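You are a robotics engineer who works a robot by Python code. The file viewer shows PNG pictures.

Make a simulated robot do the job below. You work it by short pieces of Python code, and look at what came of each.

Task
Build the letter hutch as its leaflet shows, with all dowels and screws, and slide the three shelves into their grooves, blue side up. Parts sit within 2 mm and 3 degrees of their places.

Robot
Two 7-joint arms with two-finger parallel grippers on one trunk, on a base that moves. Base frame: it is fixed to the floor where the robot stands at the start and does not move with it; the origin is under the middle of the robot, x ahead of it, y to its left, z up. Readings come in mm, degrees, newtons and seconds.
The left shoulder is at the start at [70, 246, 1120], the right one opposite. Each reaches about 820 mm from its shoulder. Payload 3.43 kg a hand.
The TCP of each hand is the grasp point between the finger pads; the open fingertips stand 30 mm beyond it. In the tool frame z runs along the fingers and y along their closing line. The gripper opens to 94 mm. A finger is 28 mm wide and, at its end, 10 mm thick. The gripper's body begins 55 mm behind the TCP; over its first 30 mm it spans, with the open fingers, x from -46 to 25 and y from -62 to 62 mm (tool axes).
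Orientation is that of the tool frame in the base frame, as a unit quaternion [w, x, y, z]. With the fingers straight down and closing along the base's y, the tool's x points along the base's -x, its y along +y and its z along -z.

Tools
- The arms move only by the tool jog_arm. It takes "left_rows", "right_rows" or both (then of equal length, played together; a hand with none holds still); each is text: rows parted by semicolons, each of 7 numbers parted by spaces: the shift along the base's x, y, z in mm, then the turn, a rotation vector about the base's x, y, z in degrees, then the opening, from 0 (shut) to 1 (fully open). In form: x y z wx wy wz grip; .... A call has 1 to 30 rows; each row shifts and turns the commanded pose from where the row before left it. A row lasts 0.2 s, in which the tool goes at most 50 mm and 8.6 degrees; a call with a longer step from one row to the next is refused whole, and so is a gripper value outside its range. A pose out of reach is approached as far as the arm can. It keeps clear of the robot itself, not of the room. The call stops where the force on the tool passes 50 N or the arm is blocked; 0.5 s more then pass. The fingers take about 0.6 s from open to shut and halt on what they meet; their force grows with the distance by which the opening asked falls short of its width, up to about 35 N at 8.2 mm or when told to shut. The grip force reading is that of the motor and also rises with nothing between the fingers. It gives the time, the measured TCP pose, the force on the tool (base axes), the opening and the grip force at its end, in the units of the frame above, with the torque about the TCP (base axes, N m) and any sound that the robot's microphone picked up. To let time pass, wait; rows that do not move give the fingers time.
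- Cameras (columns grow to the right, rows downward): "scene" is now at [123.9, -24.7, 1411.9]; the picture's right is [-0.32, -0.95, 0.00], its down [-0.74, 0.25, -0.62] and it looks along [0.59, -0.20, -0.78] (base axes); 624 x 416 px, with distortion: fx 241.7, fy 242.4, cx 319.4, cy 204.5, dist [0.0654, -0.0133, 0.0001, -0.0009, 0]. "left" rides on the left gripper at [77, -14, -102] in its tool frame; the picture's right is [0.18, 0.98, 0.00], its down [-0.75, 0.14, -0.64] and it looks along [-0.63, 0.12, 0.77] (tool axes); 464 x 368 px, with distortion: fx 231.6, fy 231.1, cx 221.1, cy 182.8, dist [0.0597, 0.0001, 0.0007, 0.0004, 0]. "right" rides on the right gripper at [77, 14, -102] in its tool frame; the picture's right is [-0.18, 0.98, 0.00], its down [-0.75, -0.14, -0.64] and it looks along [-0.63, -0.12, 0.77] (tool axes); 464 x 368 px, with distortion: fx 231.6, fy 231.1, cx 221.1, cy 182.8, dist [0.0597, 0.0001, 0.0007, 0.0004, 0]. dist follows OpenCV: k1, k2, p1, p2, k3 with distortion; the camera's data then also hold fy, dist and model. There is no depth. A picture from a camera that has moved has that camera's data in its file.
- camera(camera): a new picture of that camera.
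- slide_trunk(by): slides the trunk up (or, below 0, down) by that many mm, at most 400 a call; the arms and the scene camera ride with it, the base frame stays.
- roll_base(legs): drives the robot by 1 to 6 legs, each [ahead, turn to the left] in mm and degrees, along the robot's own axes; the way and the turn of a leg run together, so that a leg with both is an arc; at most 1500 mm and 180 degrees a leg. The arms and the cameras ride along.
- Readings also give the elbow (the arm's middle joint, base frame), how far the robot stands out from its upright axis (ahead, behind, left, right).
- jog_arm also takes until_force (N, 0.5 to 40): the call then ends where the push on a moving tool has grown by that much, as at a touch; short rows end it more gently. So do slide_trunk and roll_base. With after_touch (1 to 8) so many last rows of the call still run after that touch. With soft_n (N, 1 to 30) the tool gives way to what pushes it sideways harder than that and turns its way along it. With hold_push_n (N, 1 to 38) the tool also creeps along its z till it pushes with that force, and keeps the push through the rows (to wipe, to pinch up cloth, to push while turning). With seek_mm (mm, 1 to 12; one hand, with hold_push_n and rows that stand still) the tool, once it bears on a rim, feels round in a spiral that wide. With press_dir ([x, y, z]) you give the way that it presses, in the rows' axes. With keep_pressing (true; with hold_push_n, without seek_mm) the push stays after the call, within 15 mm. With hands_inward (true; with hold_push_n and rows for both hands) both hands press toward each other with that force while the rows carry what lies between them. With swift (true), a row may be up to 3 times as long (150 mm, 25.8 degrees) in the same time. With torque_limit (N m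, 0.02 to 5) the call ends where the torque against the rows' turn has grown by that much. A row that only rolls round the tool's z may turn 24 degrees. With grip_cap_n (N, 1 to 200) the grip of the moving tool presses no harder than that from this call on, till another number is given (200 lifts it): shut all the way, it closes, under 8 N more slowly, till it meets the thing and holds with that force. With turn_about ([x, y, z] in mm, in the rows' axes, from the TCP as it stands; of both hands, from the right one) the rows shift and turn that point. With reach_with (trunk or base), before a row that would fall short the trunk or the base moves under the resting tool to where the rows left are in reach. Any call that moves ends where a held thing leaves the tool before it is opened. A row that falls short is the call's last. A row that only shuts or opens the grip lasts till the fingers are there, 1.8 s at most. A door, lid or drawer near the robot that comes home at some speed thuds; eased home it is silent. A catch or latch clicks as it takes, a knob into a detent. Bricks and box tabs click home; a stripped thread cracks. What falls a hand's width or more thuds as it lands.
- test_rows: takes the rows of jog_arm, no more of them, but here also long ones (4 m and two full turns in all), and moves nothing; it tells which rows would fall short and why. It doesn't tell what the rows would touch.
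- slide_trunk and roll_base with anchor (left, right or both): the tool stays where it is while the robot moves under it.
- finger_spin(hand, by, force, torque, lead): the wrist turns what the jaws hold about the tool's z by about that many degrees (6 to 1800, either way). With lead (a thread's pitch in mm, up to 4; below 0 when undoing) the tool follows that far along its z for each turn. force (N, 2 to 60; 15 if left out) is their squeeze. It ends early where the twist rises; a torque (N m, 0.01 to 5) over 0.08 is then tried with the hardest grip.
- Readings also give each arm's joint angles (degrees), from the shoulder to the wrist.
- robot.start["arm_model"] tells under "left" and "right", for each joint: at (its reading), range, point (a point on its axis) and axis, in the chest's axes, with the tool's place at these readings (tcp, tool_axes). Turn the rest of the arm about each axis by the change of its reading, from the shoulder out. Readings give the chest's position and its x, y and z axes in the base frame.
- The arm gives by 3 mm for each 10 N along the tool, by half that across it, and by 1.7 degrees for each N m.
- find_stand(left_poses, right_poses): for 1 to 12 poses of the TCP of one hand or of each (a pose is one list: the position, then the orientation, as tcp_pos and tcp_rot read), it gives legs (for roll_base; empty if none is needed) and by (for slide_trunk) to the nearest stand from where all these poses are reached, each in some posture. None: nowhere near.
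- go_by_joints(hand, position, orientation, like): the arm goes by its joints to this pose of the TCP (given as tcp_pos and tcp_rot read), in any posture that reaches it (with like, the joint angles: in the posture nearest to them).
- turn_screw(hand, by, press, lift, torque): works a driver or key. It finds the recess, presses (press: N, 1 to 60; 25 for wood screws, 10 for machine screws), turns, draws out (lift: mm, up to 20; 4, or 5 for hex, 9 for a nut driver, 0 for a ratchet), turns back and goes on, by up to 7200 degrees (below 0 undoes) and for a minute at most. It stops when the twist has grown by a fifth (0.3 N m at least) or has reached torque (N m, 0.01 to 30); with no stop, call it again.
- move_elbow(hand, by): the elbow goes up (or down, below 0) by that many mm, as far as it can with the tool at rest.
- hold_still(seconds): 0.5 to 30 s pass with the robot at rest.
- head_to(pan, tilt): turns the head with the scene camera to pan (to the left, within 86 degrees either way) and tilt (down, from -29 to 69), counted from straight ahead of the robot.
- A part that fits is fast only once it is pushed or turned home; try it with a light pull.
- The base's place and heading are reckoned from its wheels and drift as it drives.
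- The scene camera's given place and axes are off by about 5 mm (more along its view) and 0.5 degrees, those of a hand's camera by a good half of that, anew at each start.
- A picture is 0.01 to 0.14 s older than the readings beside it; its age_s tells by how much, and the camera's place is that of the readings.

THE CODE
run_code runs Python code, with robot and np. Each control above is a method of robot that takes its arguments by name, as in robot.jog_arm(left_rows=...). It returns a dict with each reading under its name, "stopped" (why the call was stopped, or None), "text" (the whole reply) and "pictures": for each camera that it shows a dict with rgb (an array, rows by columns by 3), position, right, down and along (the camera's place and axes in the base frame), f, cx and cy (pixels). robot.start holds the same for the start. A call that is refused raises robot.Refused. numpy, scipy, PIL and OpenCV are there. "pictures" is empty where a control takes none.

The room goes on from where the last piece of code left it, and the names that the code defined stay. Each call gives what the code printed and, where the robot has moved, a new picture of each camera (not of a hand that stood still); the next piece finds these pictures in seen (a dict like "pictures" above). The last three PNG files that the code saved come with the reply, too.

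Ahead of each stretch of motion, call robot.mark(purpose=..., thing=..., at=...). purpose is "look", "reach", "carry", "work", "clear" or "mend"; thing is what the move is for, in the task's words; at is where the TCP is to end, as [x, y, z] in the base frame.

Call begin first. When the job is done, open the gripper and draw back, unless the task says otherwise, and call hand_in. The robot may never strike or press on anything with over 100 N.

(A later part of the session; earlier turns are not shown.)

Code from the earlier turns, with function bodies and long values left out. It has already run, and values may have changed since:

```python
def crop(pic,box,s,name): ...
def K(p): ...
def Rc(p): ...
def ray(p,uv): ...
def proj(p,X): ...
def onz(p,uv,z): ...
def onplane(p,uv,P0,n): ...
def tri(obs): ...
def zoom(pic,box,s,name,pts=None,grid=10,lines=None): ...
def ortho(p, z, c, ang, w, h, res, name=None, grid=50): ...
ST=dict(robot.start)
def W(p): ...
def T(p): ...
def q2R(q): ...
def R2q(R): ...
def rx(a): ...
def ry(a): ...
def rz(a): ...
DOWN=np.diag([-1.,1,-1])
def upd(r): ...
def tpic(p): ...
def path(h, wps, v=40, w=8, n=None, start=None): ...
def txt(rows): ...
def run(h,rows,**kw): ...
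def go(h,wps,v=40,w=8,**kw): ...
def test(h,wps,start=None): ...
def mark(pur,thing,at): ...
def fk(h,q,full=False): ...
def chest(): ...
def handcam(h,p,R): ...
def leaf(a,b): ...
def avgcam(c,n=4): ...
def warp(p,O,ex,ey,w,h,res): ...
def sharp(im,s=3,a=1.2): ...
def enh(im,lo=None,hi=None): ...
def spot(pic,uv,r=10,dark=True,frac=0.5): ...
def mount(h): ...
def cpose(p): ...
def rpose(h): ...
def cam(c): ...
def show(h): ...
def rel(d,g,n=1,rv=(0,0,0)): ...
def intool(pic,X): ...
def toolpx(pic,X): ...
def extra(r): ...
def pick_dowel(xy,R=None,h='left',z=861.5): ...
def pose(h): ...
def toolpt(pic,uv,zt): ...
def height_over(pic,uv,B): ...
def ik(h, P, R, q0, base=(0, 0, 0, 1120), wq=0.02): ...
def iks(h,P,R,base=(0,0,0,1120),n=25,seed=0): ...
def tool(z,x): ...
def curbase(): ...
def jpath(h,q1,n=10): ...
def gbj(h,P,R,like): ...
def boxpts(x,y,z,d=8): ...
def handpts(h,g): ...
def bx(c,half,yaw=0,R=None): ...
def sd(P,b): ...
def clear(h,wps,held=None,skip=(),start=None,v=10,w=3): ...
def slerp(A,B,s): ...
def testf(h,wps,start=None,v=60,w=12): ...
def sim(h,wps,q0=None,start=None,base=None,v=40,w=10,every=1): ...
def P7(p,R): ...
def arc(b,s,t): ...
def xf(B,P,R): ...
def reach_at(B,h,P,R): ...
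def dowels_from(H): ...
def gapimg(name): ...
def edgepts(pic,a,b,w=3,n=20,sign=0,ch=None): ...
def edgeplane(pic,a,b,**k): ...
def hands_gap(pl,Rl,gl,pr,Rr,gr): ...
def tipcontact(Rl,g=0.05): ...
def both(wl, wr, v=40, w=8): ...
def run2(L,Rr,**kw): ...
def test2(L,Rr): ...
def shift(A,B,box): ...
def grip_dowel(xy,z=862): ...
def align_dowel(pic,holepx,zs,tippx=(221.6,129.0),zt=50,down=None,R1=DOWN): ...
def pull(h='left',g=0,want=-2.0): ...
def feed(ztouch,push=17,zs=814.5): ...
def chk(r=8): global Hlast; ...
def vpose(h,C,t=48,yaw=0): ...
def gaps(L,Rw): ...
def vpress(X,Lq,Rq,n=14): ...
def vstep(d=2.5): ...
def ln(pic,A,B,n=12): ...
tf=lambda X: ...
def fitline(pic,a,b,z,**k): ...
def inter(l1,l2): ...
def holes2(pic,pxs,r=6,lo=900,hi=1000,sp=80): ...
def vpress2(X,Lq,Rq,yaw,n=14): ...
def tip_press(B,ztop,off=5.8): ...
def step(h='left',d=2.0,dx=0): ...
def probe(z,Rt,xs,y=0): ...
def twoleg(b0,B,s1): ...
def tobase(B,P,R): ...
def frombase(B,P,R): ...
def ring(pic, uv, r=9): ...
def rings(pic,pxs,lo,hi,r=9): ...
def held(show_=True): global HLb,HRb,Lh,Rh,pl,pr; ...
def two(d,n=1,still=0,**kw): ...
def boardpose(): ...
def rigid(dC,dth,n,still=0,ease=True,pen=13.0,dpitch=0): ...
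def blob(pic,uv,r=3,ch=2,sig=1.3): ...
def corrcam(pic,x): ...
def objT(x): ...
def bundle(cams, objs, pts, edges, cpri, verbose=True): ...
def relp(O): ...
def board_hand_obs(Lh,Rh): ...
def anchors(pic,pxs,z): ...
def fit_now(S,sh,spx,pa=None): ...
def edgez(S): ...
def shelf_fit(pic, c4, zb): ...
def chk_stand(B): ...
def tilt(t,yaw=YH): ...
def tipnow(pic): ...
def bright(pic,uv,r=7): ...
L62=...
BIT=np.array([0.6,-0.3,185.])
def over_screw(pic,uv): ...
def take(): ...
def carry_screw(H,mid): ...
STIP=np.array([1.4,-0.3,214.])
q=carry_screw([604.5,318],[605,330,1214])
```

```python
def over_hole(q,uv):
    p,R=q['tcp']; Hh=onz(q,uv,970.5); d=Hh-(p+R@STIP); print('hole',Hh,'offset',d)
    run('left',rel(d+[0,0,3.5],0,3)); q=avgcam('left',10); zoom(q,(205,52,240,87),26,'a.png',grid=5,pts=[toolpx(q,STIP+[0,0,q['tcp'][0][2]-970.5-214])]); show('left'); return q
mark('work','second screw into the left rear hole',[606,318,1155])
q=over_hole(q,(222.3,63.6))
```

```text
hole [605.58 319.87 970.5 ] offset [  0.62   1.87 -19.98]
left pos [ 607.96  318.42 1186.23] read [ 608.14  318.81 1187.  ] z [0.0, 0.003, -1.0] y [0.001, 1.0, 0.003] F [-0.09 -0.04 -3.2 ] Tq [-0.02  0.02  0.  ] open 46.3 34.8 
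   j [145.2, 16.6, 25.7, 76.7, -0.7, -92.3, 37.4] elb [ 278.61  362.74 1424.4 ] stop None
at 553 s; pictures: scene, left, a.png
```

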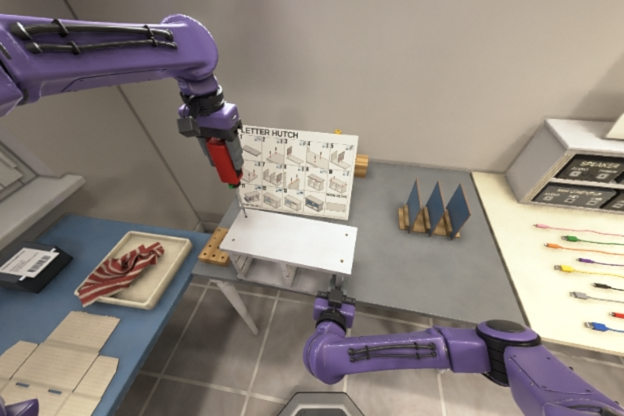

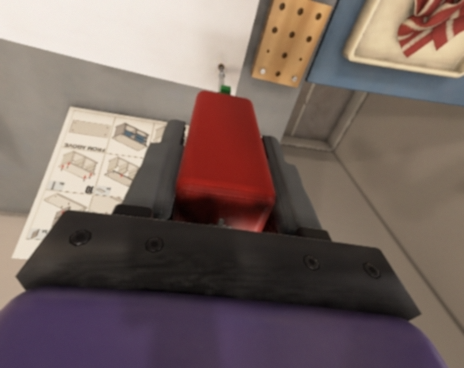

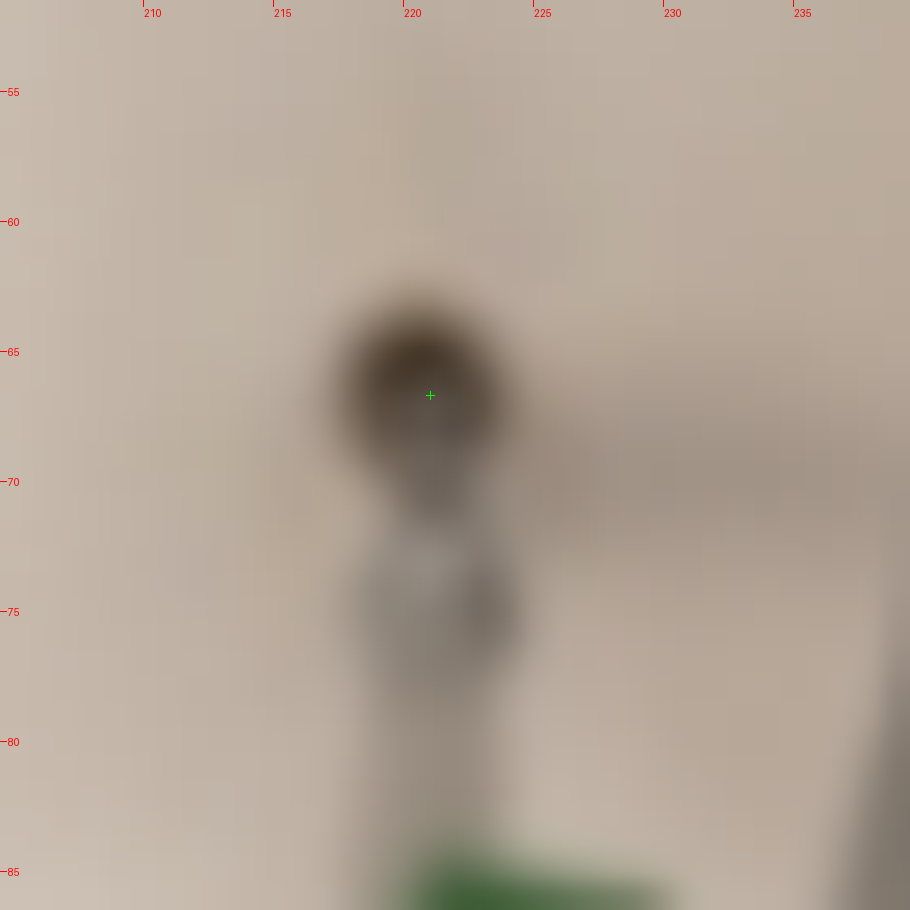

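```python
def drive(press=30):
    t0=ST['t']; r=upd(robot.turn_screw(hand='left',by=7200,press=press,lift=12)); print(r['t']-t0,r['stopped'],r['text'].split('head pan')[1]); show('left'); print('right F',T(r['right_force']),pose('right')[0])
    q=avgcam('left',8); zoom(q,(200,50,250,100),18,'a.png',grid=5,pts=[toolpx(q,BIT)]); return q
q=drive(30); Z2=pose('left')[0][2]
```

```text
28.0 the driver has come to a stand: the screw is home, or wants a harder push , tilt: [0.0, 48.0]
turned: 0.0
stopped: the driver has come to a stand: the screw is home, or wants a harder push
left pos [ 607.81  317.77 1154.38] read [ 607.88  317.54 1154.9 ] z [-0.012, 0.003, -1.0] y [-0.03, 1.0, 0.004] F [ 0.59 -0.42 -3.3 ] Tq [-0.03  0.02 -0.01] open 46.3 34.8 
   j [143.7, 15.3, 23.3, 78.9, -1.5, -86.8, 36.4] elb [ 286.8   358.71 1419.8 ] stop the driver has come to a stand: the screw is home, or wants a harder push
right F [-2.28 -0.77  0.4 ] [497.64  32.95 873.91]
at 581 s; pictures: scene, left, a.png
```

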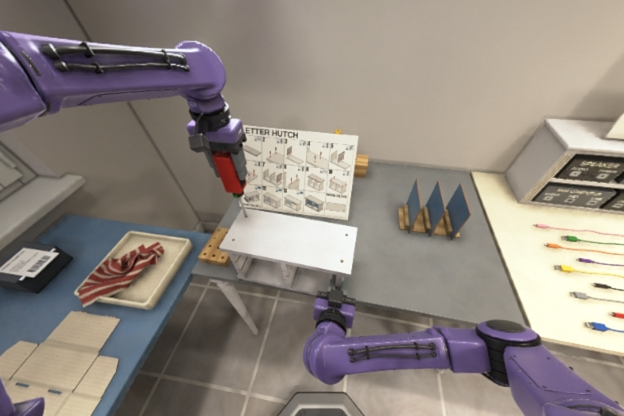

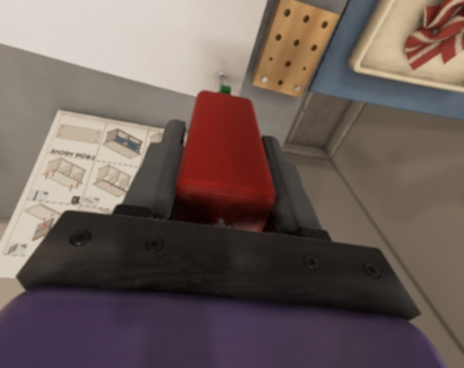

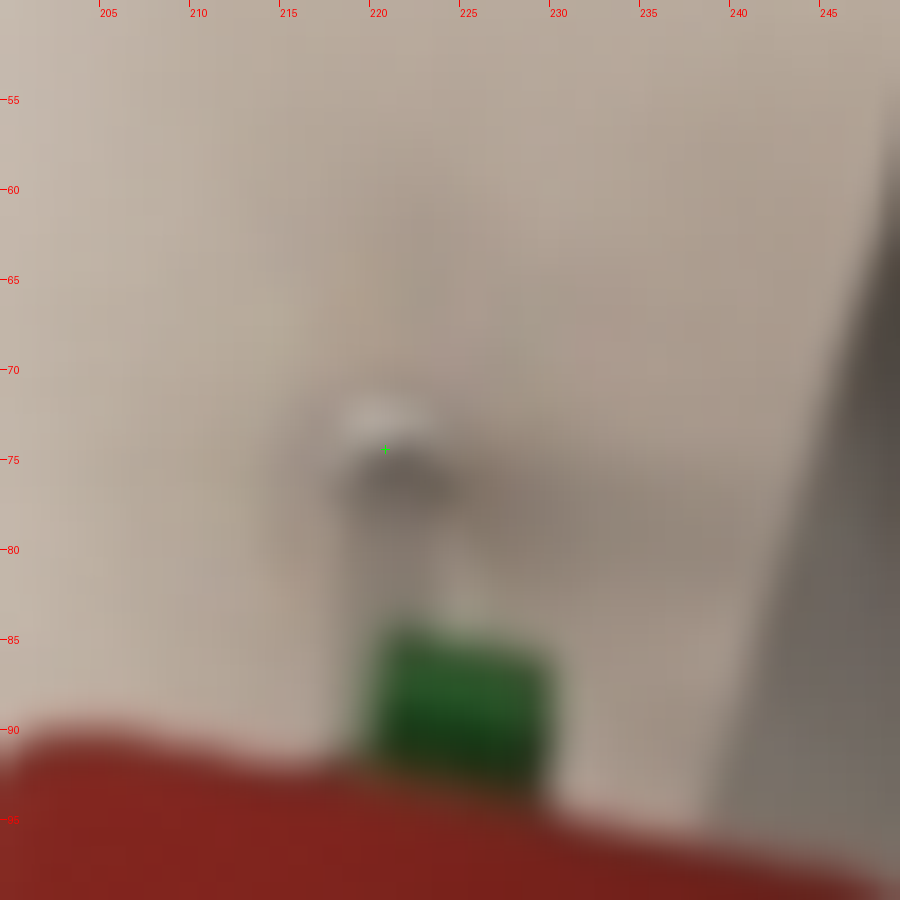

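```python
mark('reach','third screw',[633,458,1042])
p,R=pose('left')
wl=[(p+[0,0,22],R,0,22),([620,400,1180],DOWN,0),([631,455,1110],DOWN,0),([632.7,458.3,1042],DOWN,0,30)]
t=testf('left',wl); print(t)
if 'every row' in t:
    go('left',wl,v=45); show('left'); L63=avgcam('left',12); hp=proj(L63,np.array([605.3,319.3,970.5])); print(hp)
    zoom(L63,(185,40,275,120),11,'a.png',grid=5,pts=[toolpx(L63,BIT)]); zoom(L63,(0,0,90,110),10,'b.png',pts=[hp])
```

```text
every row is in reach
left pos [ 632.86  459.33 1044.97] read [ 633.23  459.66 1045.1 ] z [-0.0, -0.003, -1.0] y [-0.003, 1.0, -0.003] F [-0.23 -0.52 -3.4 ] Tq [ 0.01 -0.01  0.02] open 46.3 34.5 
   j [126.0, 24.9, 18.4, 64.4, -9.7, -79.1, 16.9] elb [ 316.8   411.14 1343.4 ] stop None
[ 6.38 30.21]
at 583 s; pictures: scene, left, a.png, b.png
```

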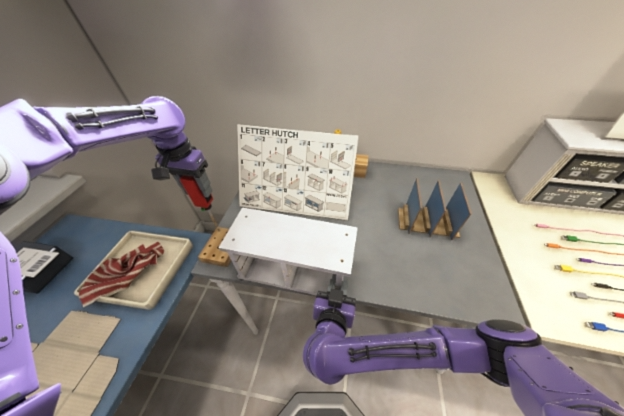

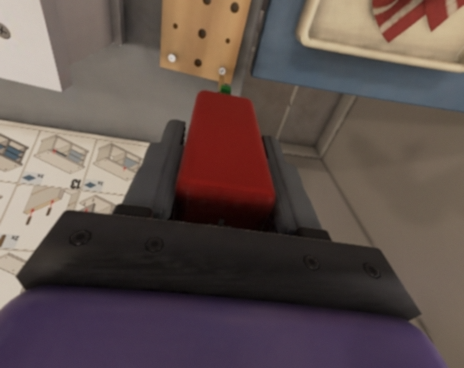

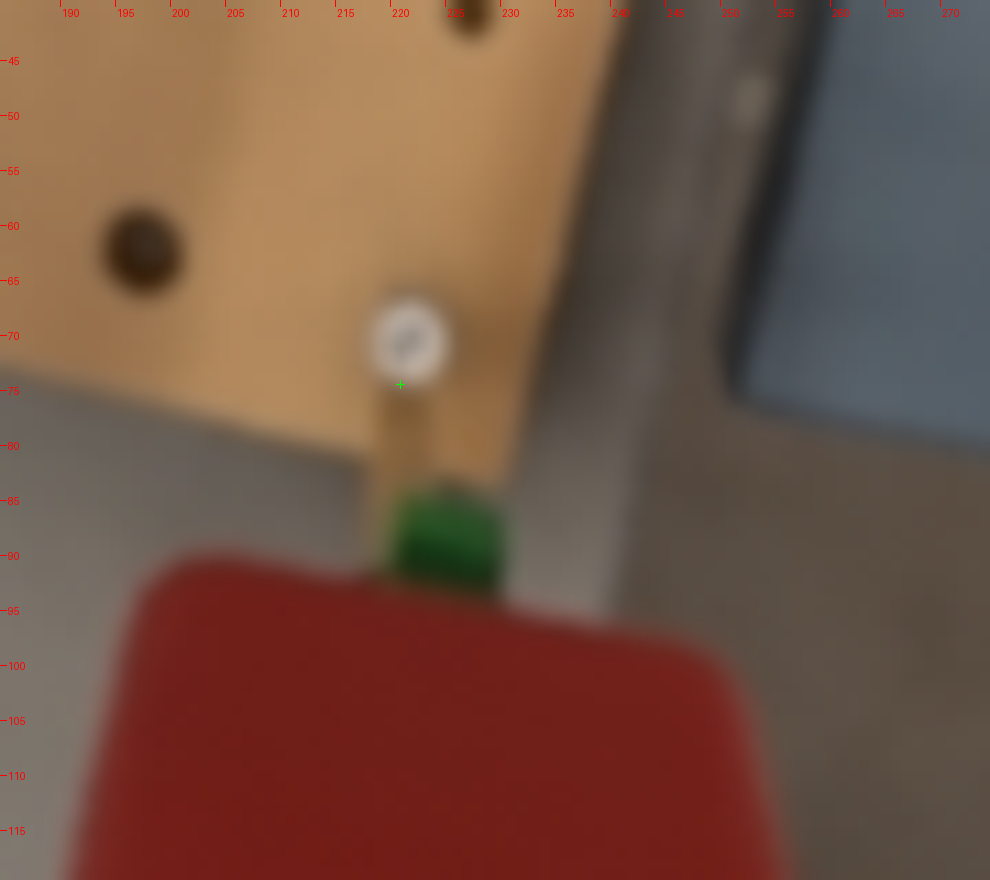

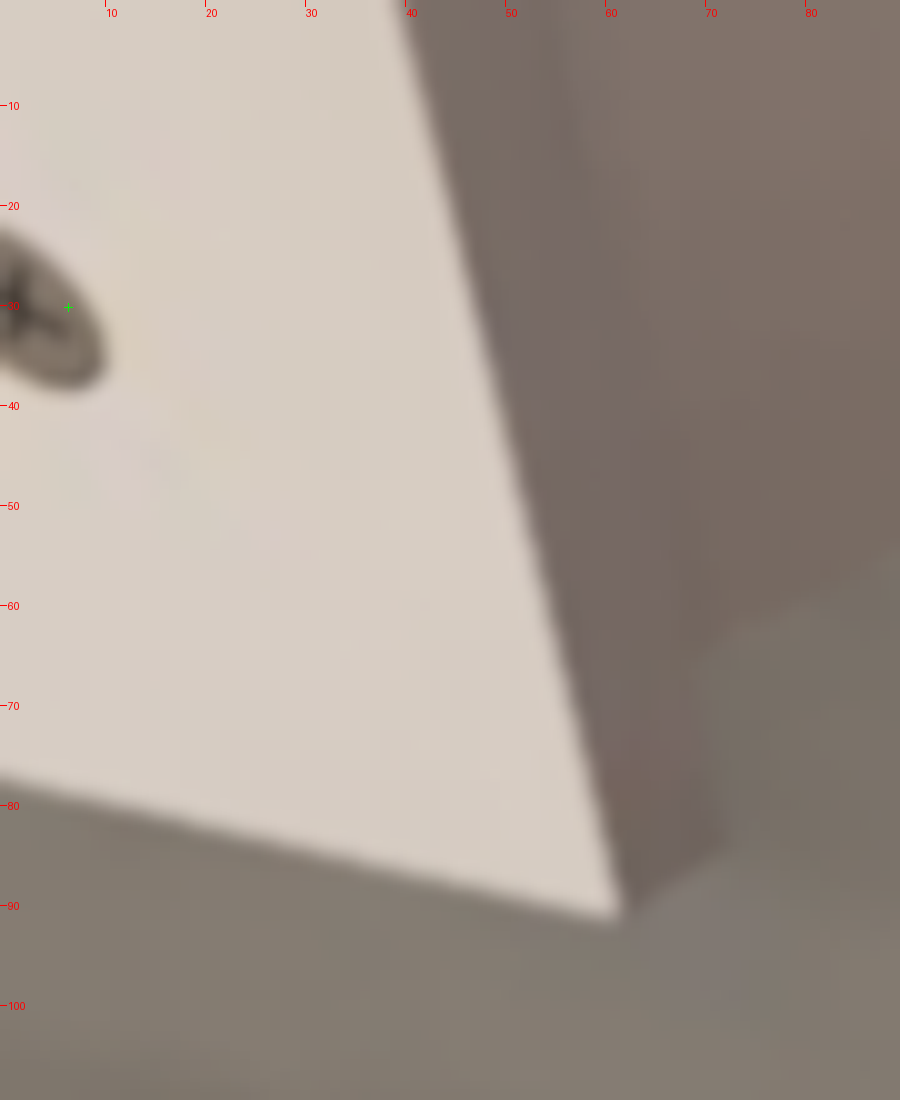

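```python
def end_dist(pic,uv,a,b):
    E=onz(pic,edgepts(pic,a,b,n=10),970.5); c=np.polyfit(E[:,0],E[:,1],1); X=onz(pic,uv,970.5); return np.polyval(c,X[0])-X[1]
print('head from end',end_dist(L63,(1.5,30.3),(41,8),(59,82)),'empty hole from end',end_dist(L62,(18.5,84.6),(40,10),(67,120)))
mark('work','third screw: take it on the bit',[633,460,1028])
q=over_screw(L63,(221.6,70.5))
```

```text
head from end 26.00730801069284 empty hole from end 26.16358570777271
screw [632.85 459.17 839.  ] offset [  0.99   0.96 -20.85]
left pos [ 635.13  459.13 1026.26] read [ 634.78  458.97 1027.2 ] z [-0.001, -0.001, -1.0] y [-0.003, 1.0, -0.001] F [-0.47  0.68 -3.  ] Tq [-0.02 -0.02  0.03] open 46.3 34.1 
   j [124.1, 24.7, 18.3, 64.2, -10.4, -76.9, 16.0] elb [ 323.76  410.6  1335.7 ] stop None
at 584 s; pictures: scene, left, a.png
```

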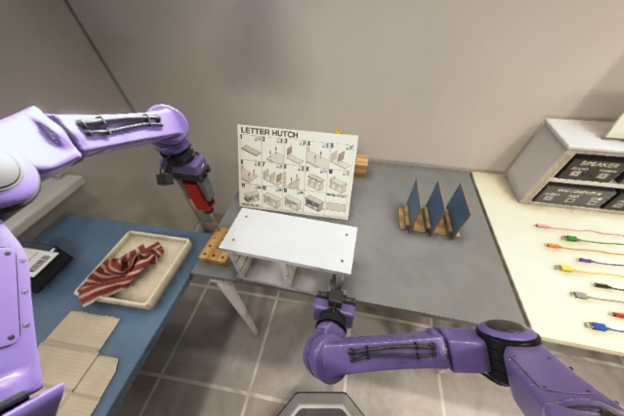

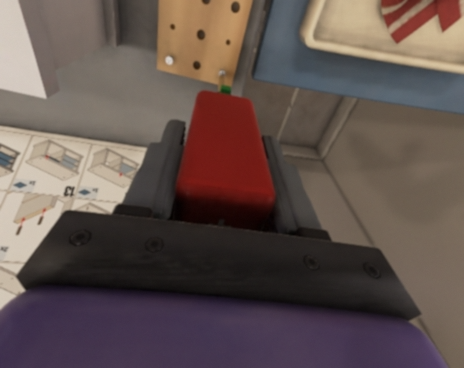

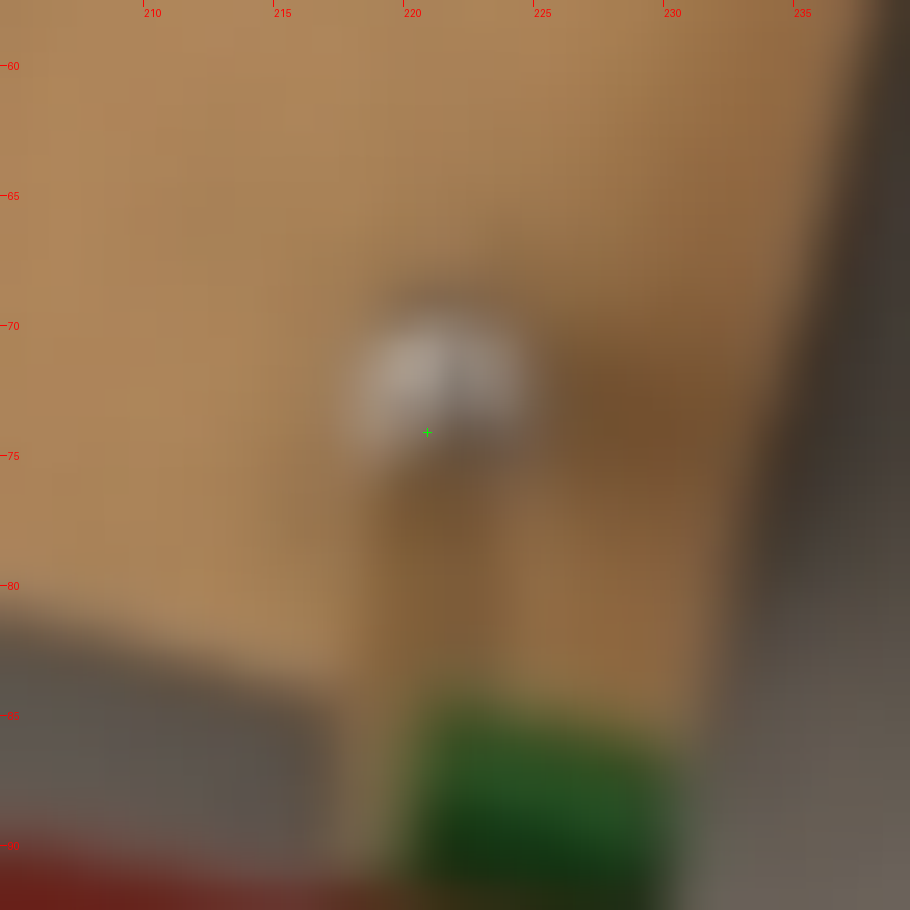

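```python
q=take()
```

```text
26.699999999999932 None , tilt: [0.0, 48.0]
turned: 0.0
left pos [ 632.33  458.27 1040.46] read [ 632.68  458.59 1040.7 ] z [0.007, 0.0, -1.0] y [-0.003, 1.0, 0.0] F [ 0.06  0.13 -2.3 ] Tq [ 0.04 -0.01  0.01] open 46.3 33.7 
   j [126.4, 24.6, 17.4, 65.3, -9.5, -77.4, 16.1] elb [ 316.57  410.62 1343.  ] stop None
at 611 s; pictures: scene, left, a.png
```

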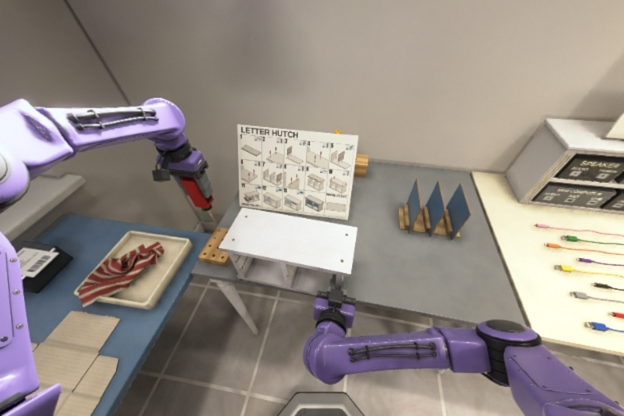

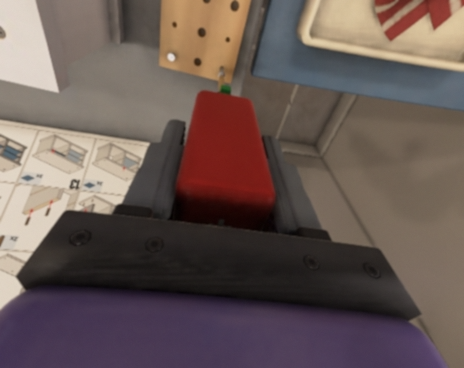

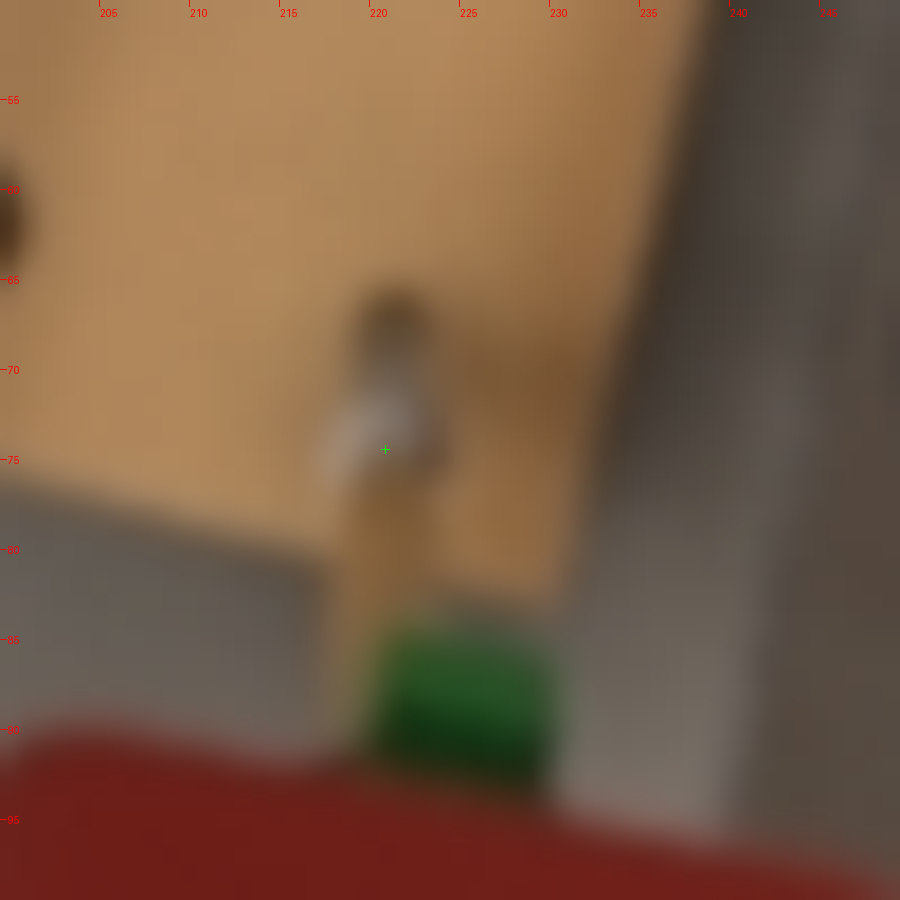

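```python
mark('carry','third screw',[517,33,1202])
q=carry_screw([515.5,33],[525,60,1214])
```

```text
every row is in reach
left pos [ 516.78   35.57 1203.55] read [ 518.01   35.71 1204.2 ] z [-0.001, -0.003, -1.0] y [-0.003, 1.0, -0.003] F [ 0.22 -0.02 -3.4 ] Tq [-0.02 -0.01  0.04] open 46.3 34.8 
   j [157.1, -6.9, 44.5, 85.9, 13.7, -86.8, 62.2] elb [ 250.56  229.32 1463.7 ] stop None
at 616 s; pictures: scene, left, a.png
```

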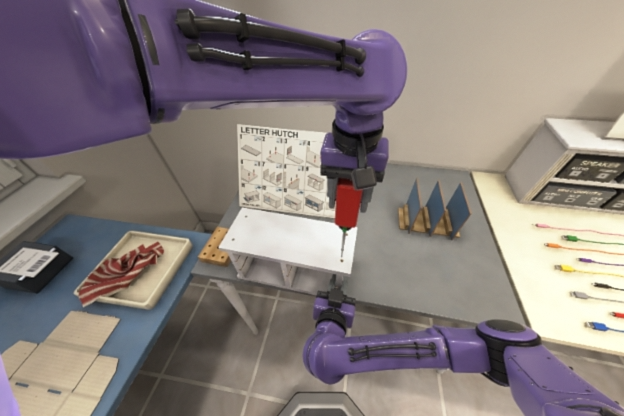

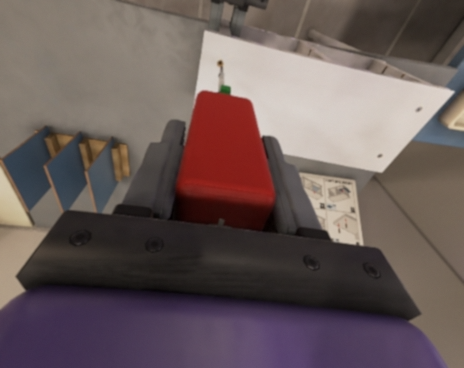

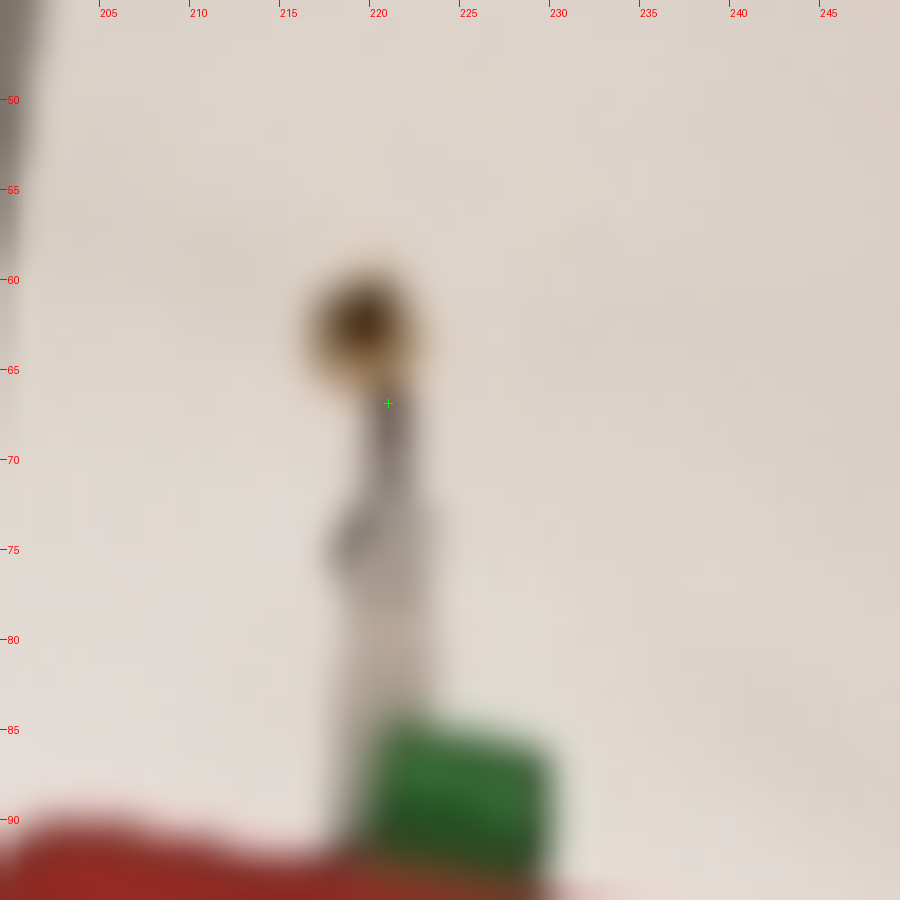

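```python
mark('work','third screw into the right front hole',[517,34,1155])
L64=q; q=over_hole(q,(219.6,63.0))
```

```text
hole [514.25  32.46 970.5 ] offset [  0.24  -1.95 -18.4 ]
left pos [ 517.1    32.25 1186.68] read [ 517.43   32.49 1187.1 ] z [0.001, -0.004, -1.0] y [-0.004, 1.0, -0.004] F [-0.98  0.05 -3.2 ] Tq [-0.01  0.02  0.  ] open 46.3 34.2 
   j [156.3, -7.8, 44.1, 87.0, 12.6, -83.9, 61.4] elb [ 250.58  223.98 1458.3 ] stop None
at 617 s; pictures: scene, left, a.png
```

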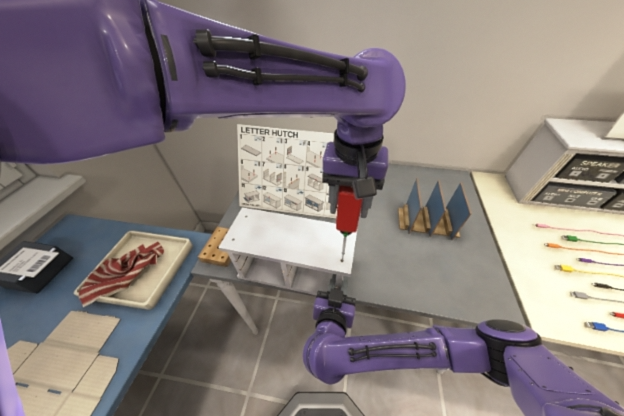

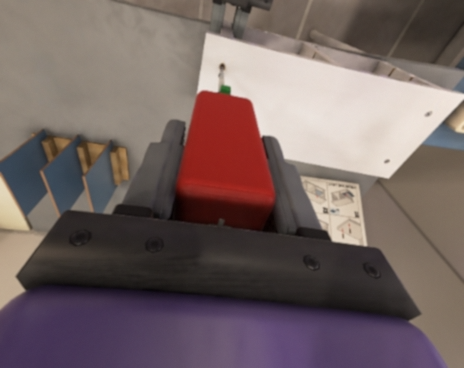

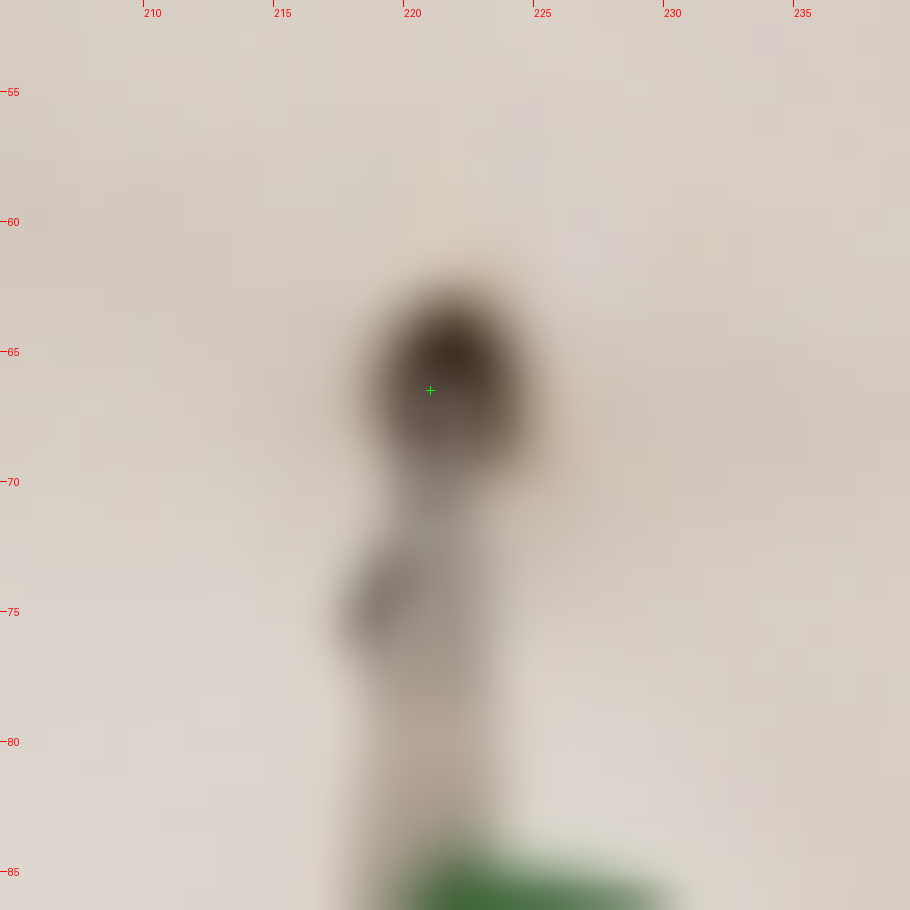

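```python
q=drive(28); Z3=pose('left')[0][2]
```

```text
28.09999999999991 the driver has come to a stand: the screw is home, or wants a harder push , tilt: [0.0, 48.0]
turned: 0.0
stopped: the driver has come to a stand: the screw is home, or wants a harder push
left pos [ 513.42   34.47 1155.23] read [ 513.45   35.03 1155.1 ] z [0.012, -0.01, -1.0] y [-0.032, 0.999, -0.01] F [-0.47 -0.72 -4.4 ] Tq [ 0.01 -0.01 -0.03] open 46.3 34.6 
   j [155.3, -7.7, 43.7, 91.8, 8.6, -76.1, 61.2] elb [ 257.71  226.61 1458.9 ] stop the driver has come to a stand: the screw is home, or wants a harder push
right F [-2.36 -0.26  0.  ] [497.53  32.79 874.02]
at 645 s; pictures: scene, left, a.png
```

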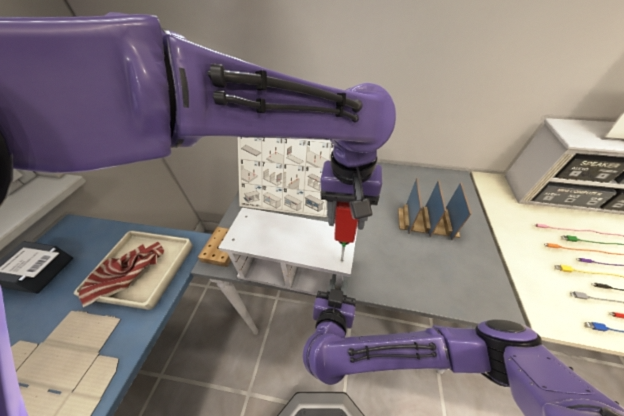

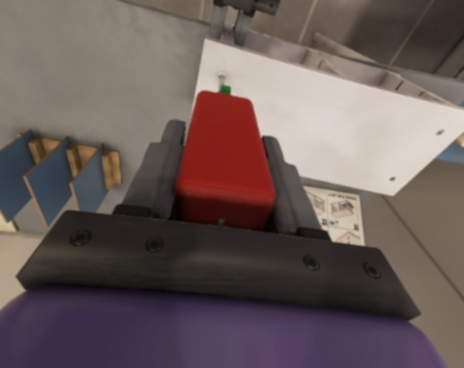

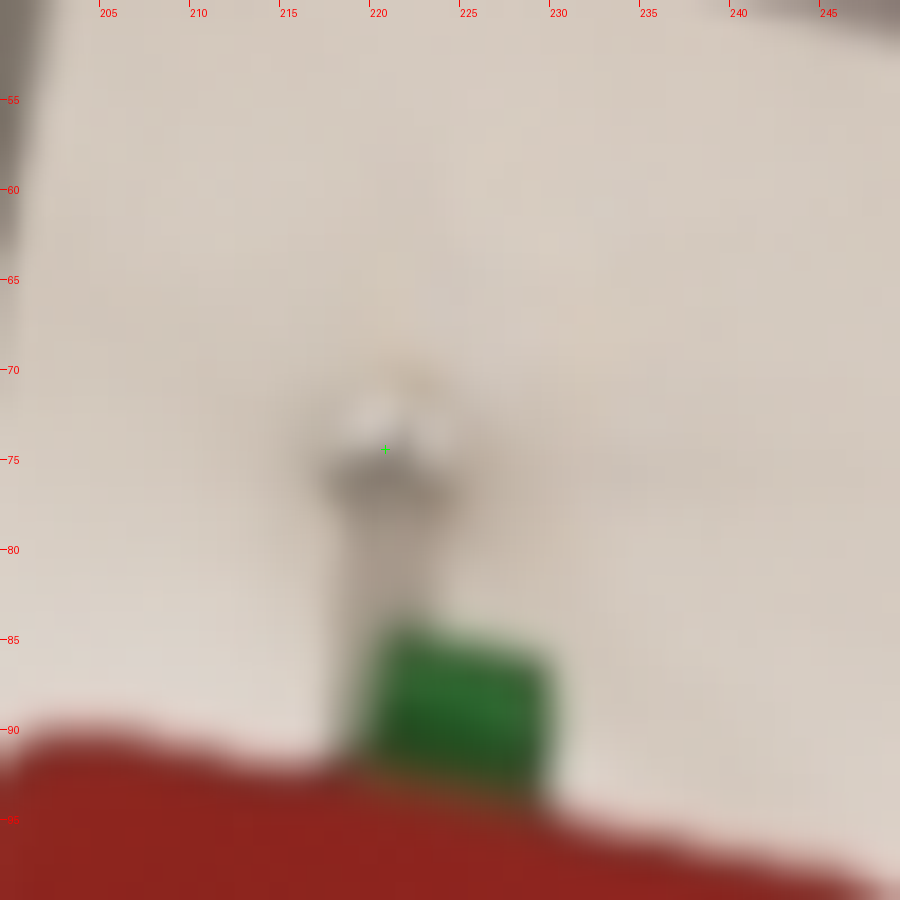

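```python
L65=q; zoom(L65,(375,95,464,205),8,'b.png')
print('left heads from end',[end_dist(L65,spot(L65,a,5),(460,137),(398,189)).round(2) for a in [(440,132),(392.3,179)]])
mark('reach','last screw',[631,398,1042])
p,R=pose('left')
wl=[(p+[0,0,22],R,0,22),([610,340,1185],DOWN,0),([629,395,1140],DOWN,0),([631,398.3,1042],DOWN,0,33)]
t=testf('left',wl); print(t)
if 'every row' in t:
    go('left',wl,v=48); show('left'); L66=avgcam('left',12); zoom(L66,(185,40,275,120),11,'a.png',grid=5,pts=[toolpx(L66,BIT)])
```

```text
left heads from end [np.float64(26.41), np.float64(26.58)]
every row is in reach
left pos [ 631.02  398.67 1043.39] read [ 631.74  399.64 1043.5 ] z [-0.003, -0.001, -1.0] y [-0.0, 1.0, -0.001] F [-0.52 -0.31 -2.9 ] Tq [0.02 0.01 0.01] open 46.3 34.4 
   j [128.6, 22.0, 21.3, 72.0, -12.4, -76.0, 24.0] elb [ 318.29  396.39 1354.7 ] stop None
at 648 s; pictures: scene, left, b.png, a.png
```

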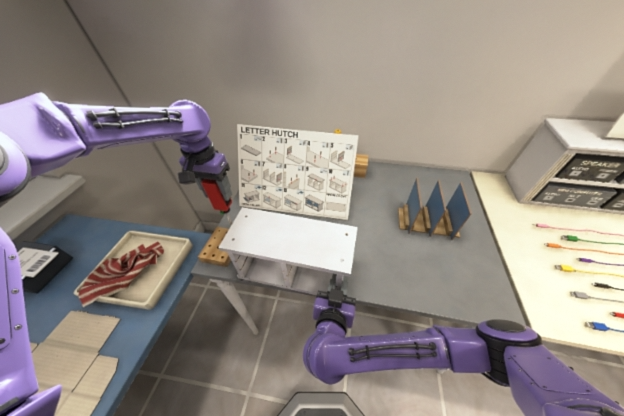

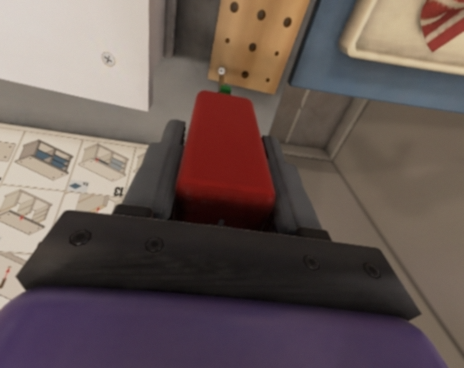

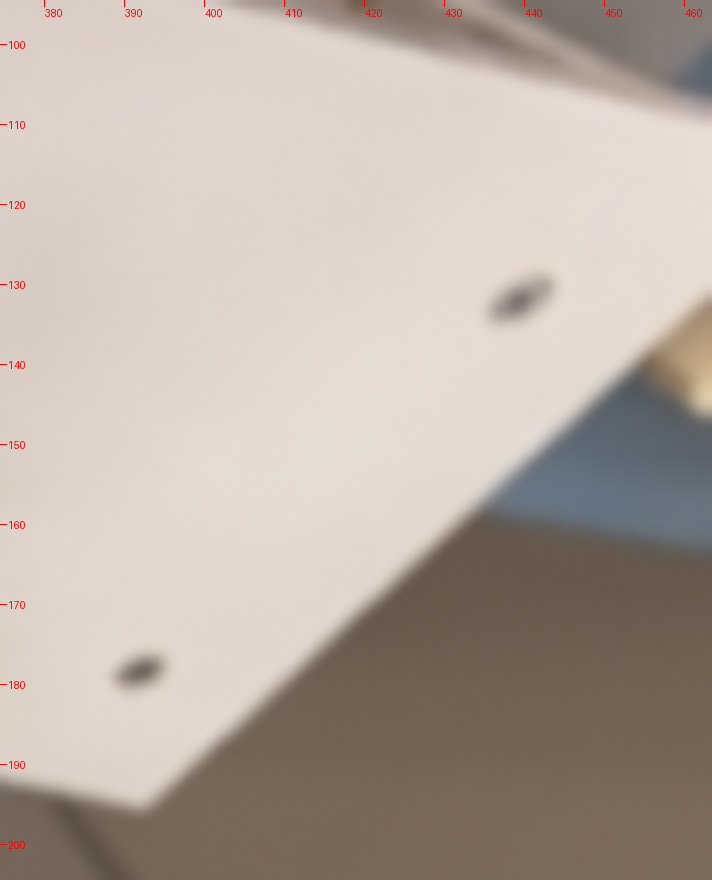

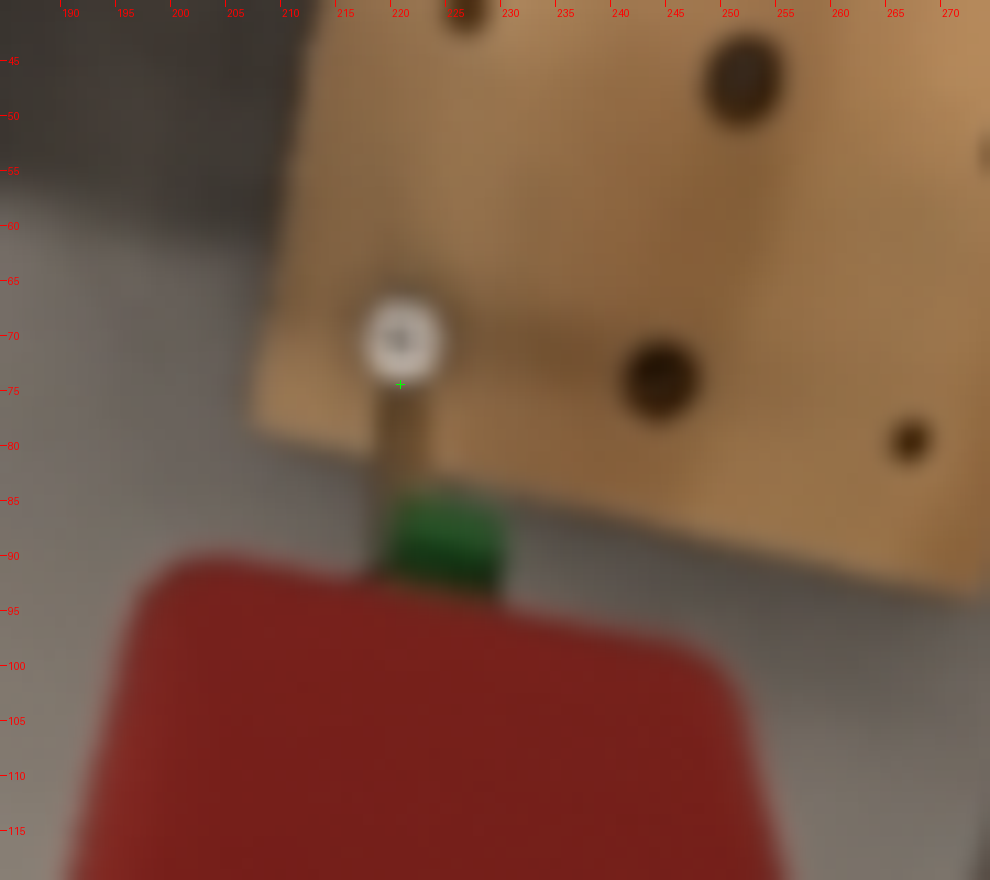

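```python
mark('work','last screw: take it on the bit',[631,398,1028])
q=over_screw(L66,(221.0,70.4))
hp=np.array([221.0,70.4]); g=q['rgb'][66:80,214:229].astype(float); m=(g[...,2]>0.8*g[...,0])&(g.mean(2)>110); yy,xx=np.nonzero(m); print('bright part',xx.min()+214,xx.max()+214,yy.min()+66,yy.max()+66)
```

```text
screw [629.73 397.48 839.  ] offset [  0.57   0.18 -19.27]
left pos [ 632.48  398.8  1026.9 ] read [ 632.97  398.4  1027.7 ] z [-0.003, -0.0, -1.0] y [-0.0, 1.0, -0.0] F [-0.69 -0.16 -2.6 ] Tq [ 0.01 -0.01  0.02] open 46.3 34.2 
   j [126.9, 21.7, 21.1, 71.7, -13.1, -74.0, 23.3] elb [ 322.33  397.3  1347.9 ] stop None
bright part 219 223 70 73
at 649 s; pictures: scene, left, a.png
```

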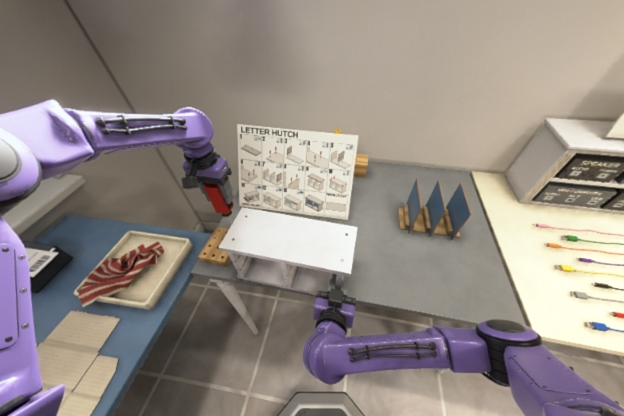

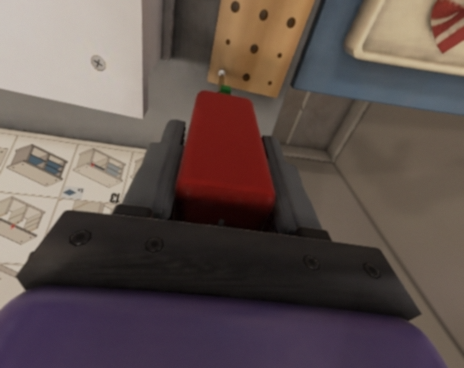

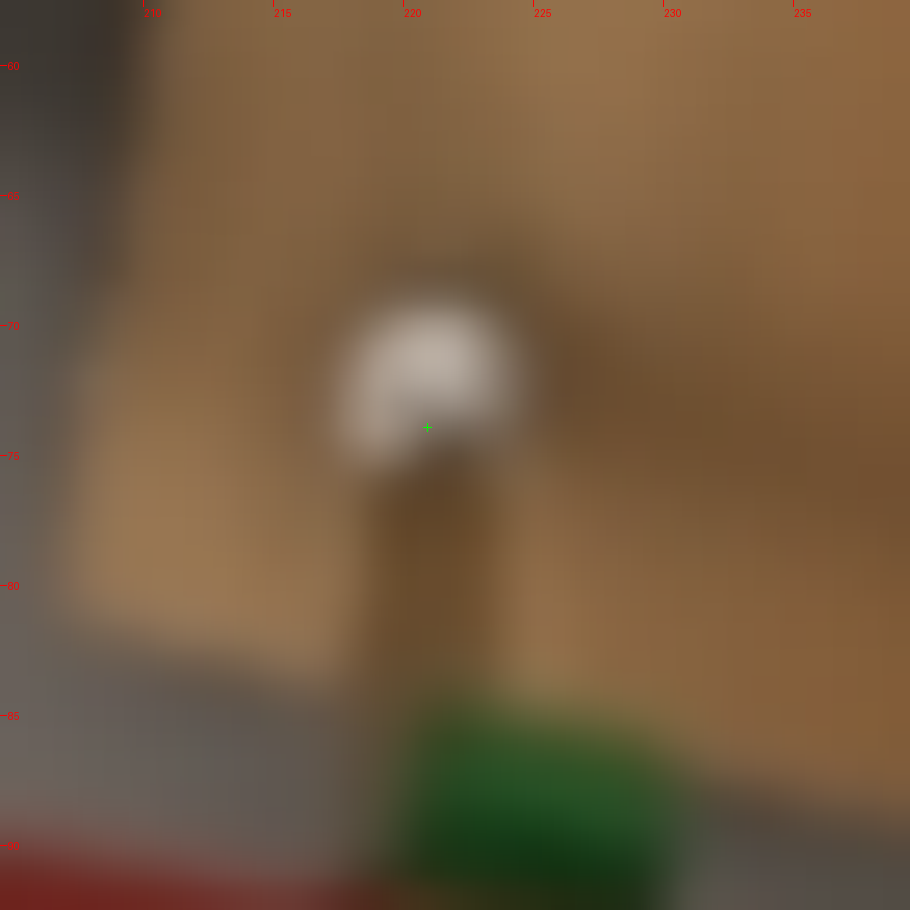

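```python
q=take()
```

```text
37.0 None , tilt: [0.0, 48.0]
turned: 0.0
left pos [ 630.05  398.95 1042.33] read [ 630.33  398.56 1041.9 ] z [0.002, -0.004, -1.0] y [0.913, 0.407, 0.001] F [ 0.4   0.37 -2.8 ] Tq [-0.02 -0.02  0.  ] open 46.3 34.5 
   j [124.9, 29.4, 32.8, 72.8, -23.6, -80.9, -34.3] elb [ 312.79  425.77 1335.1 ] stop None
at 686 s; pictures: scene, left, a.png
```

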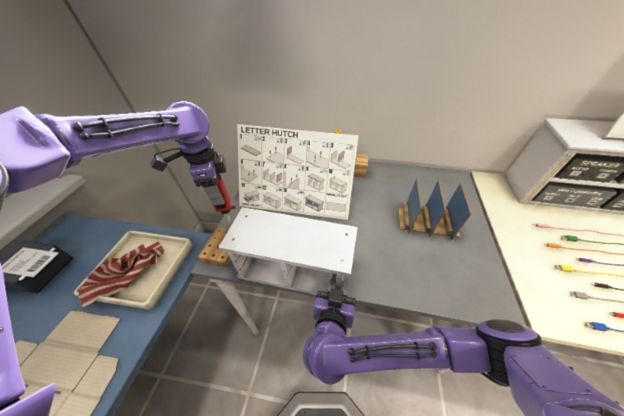

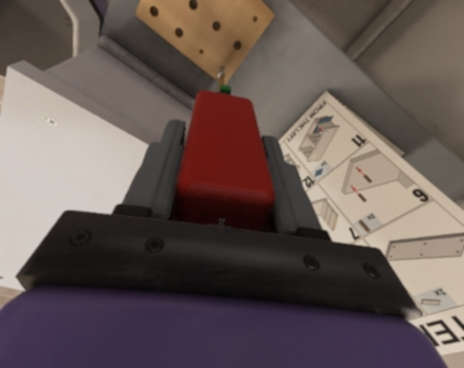

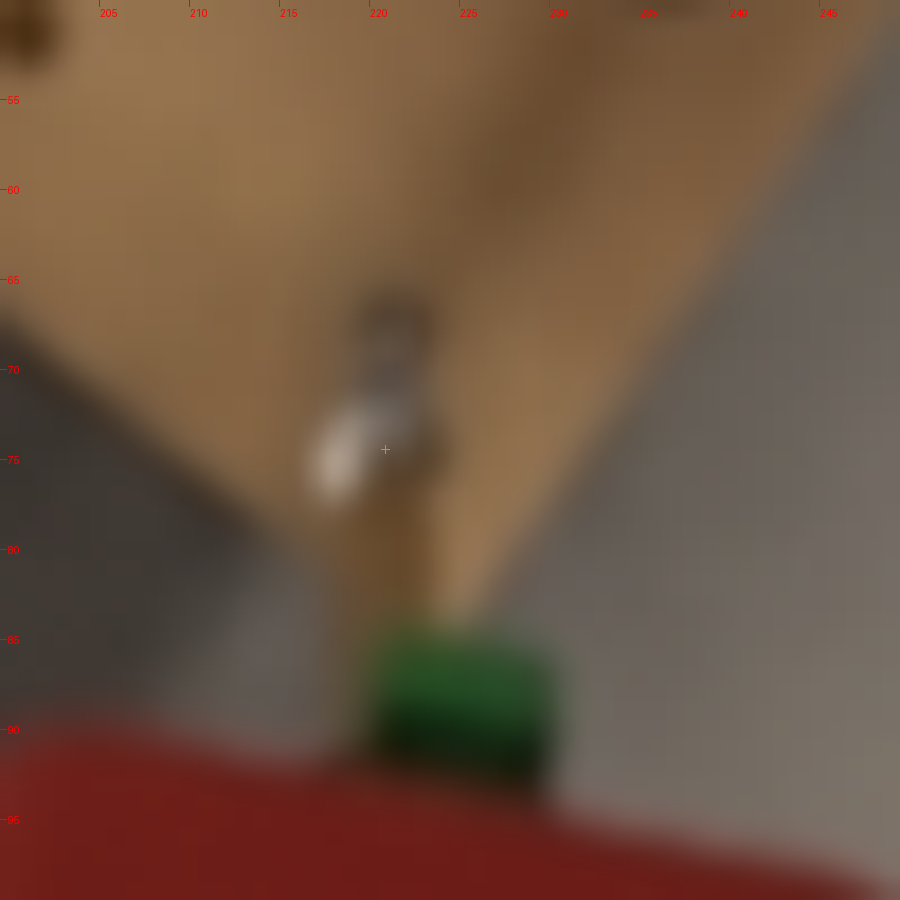

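```python
mark('carry','last screw',[596,31,1202])
q=carry_screw([594.4,30.2],[597,58,1212])
```

```text
every row is in reach
left pos [ 596.48   28.77 1200.68] read [ 596.66   28.09 1201.2 ] z [-0.001, -0.001, -1.0] y [0.001, 1.0, -0.001] F [-0.2   0.24 -3.4 ] Tq [-0.02 -0.02  0.01] open 46.3 34.3 
   j [142.5, -14.2, 41.1, 61.4, 14.9, -97.8, 62.4] elb [ 311.76  202.15 1413.3 ] stop None
at 691 s; pictures: scene, left, a.png
```

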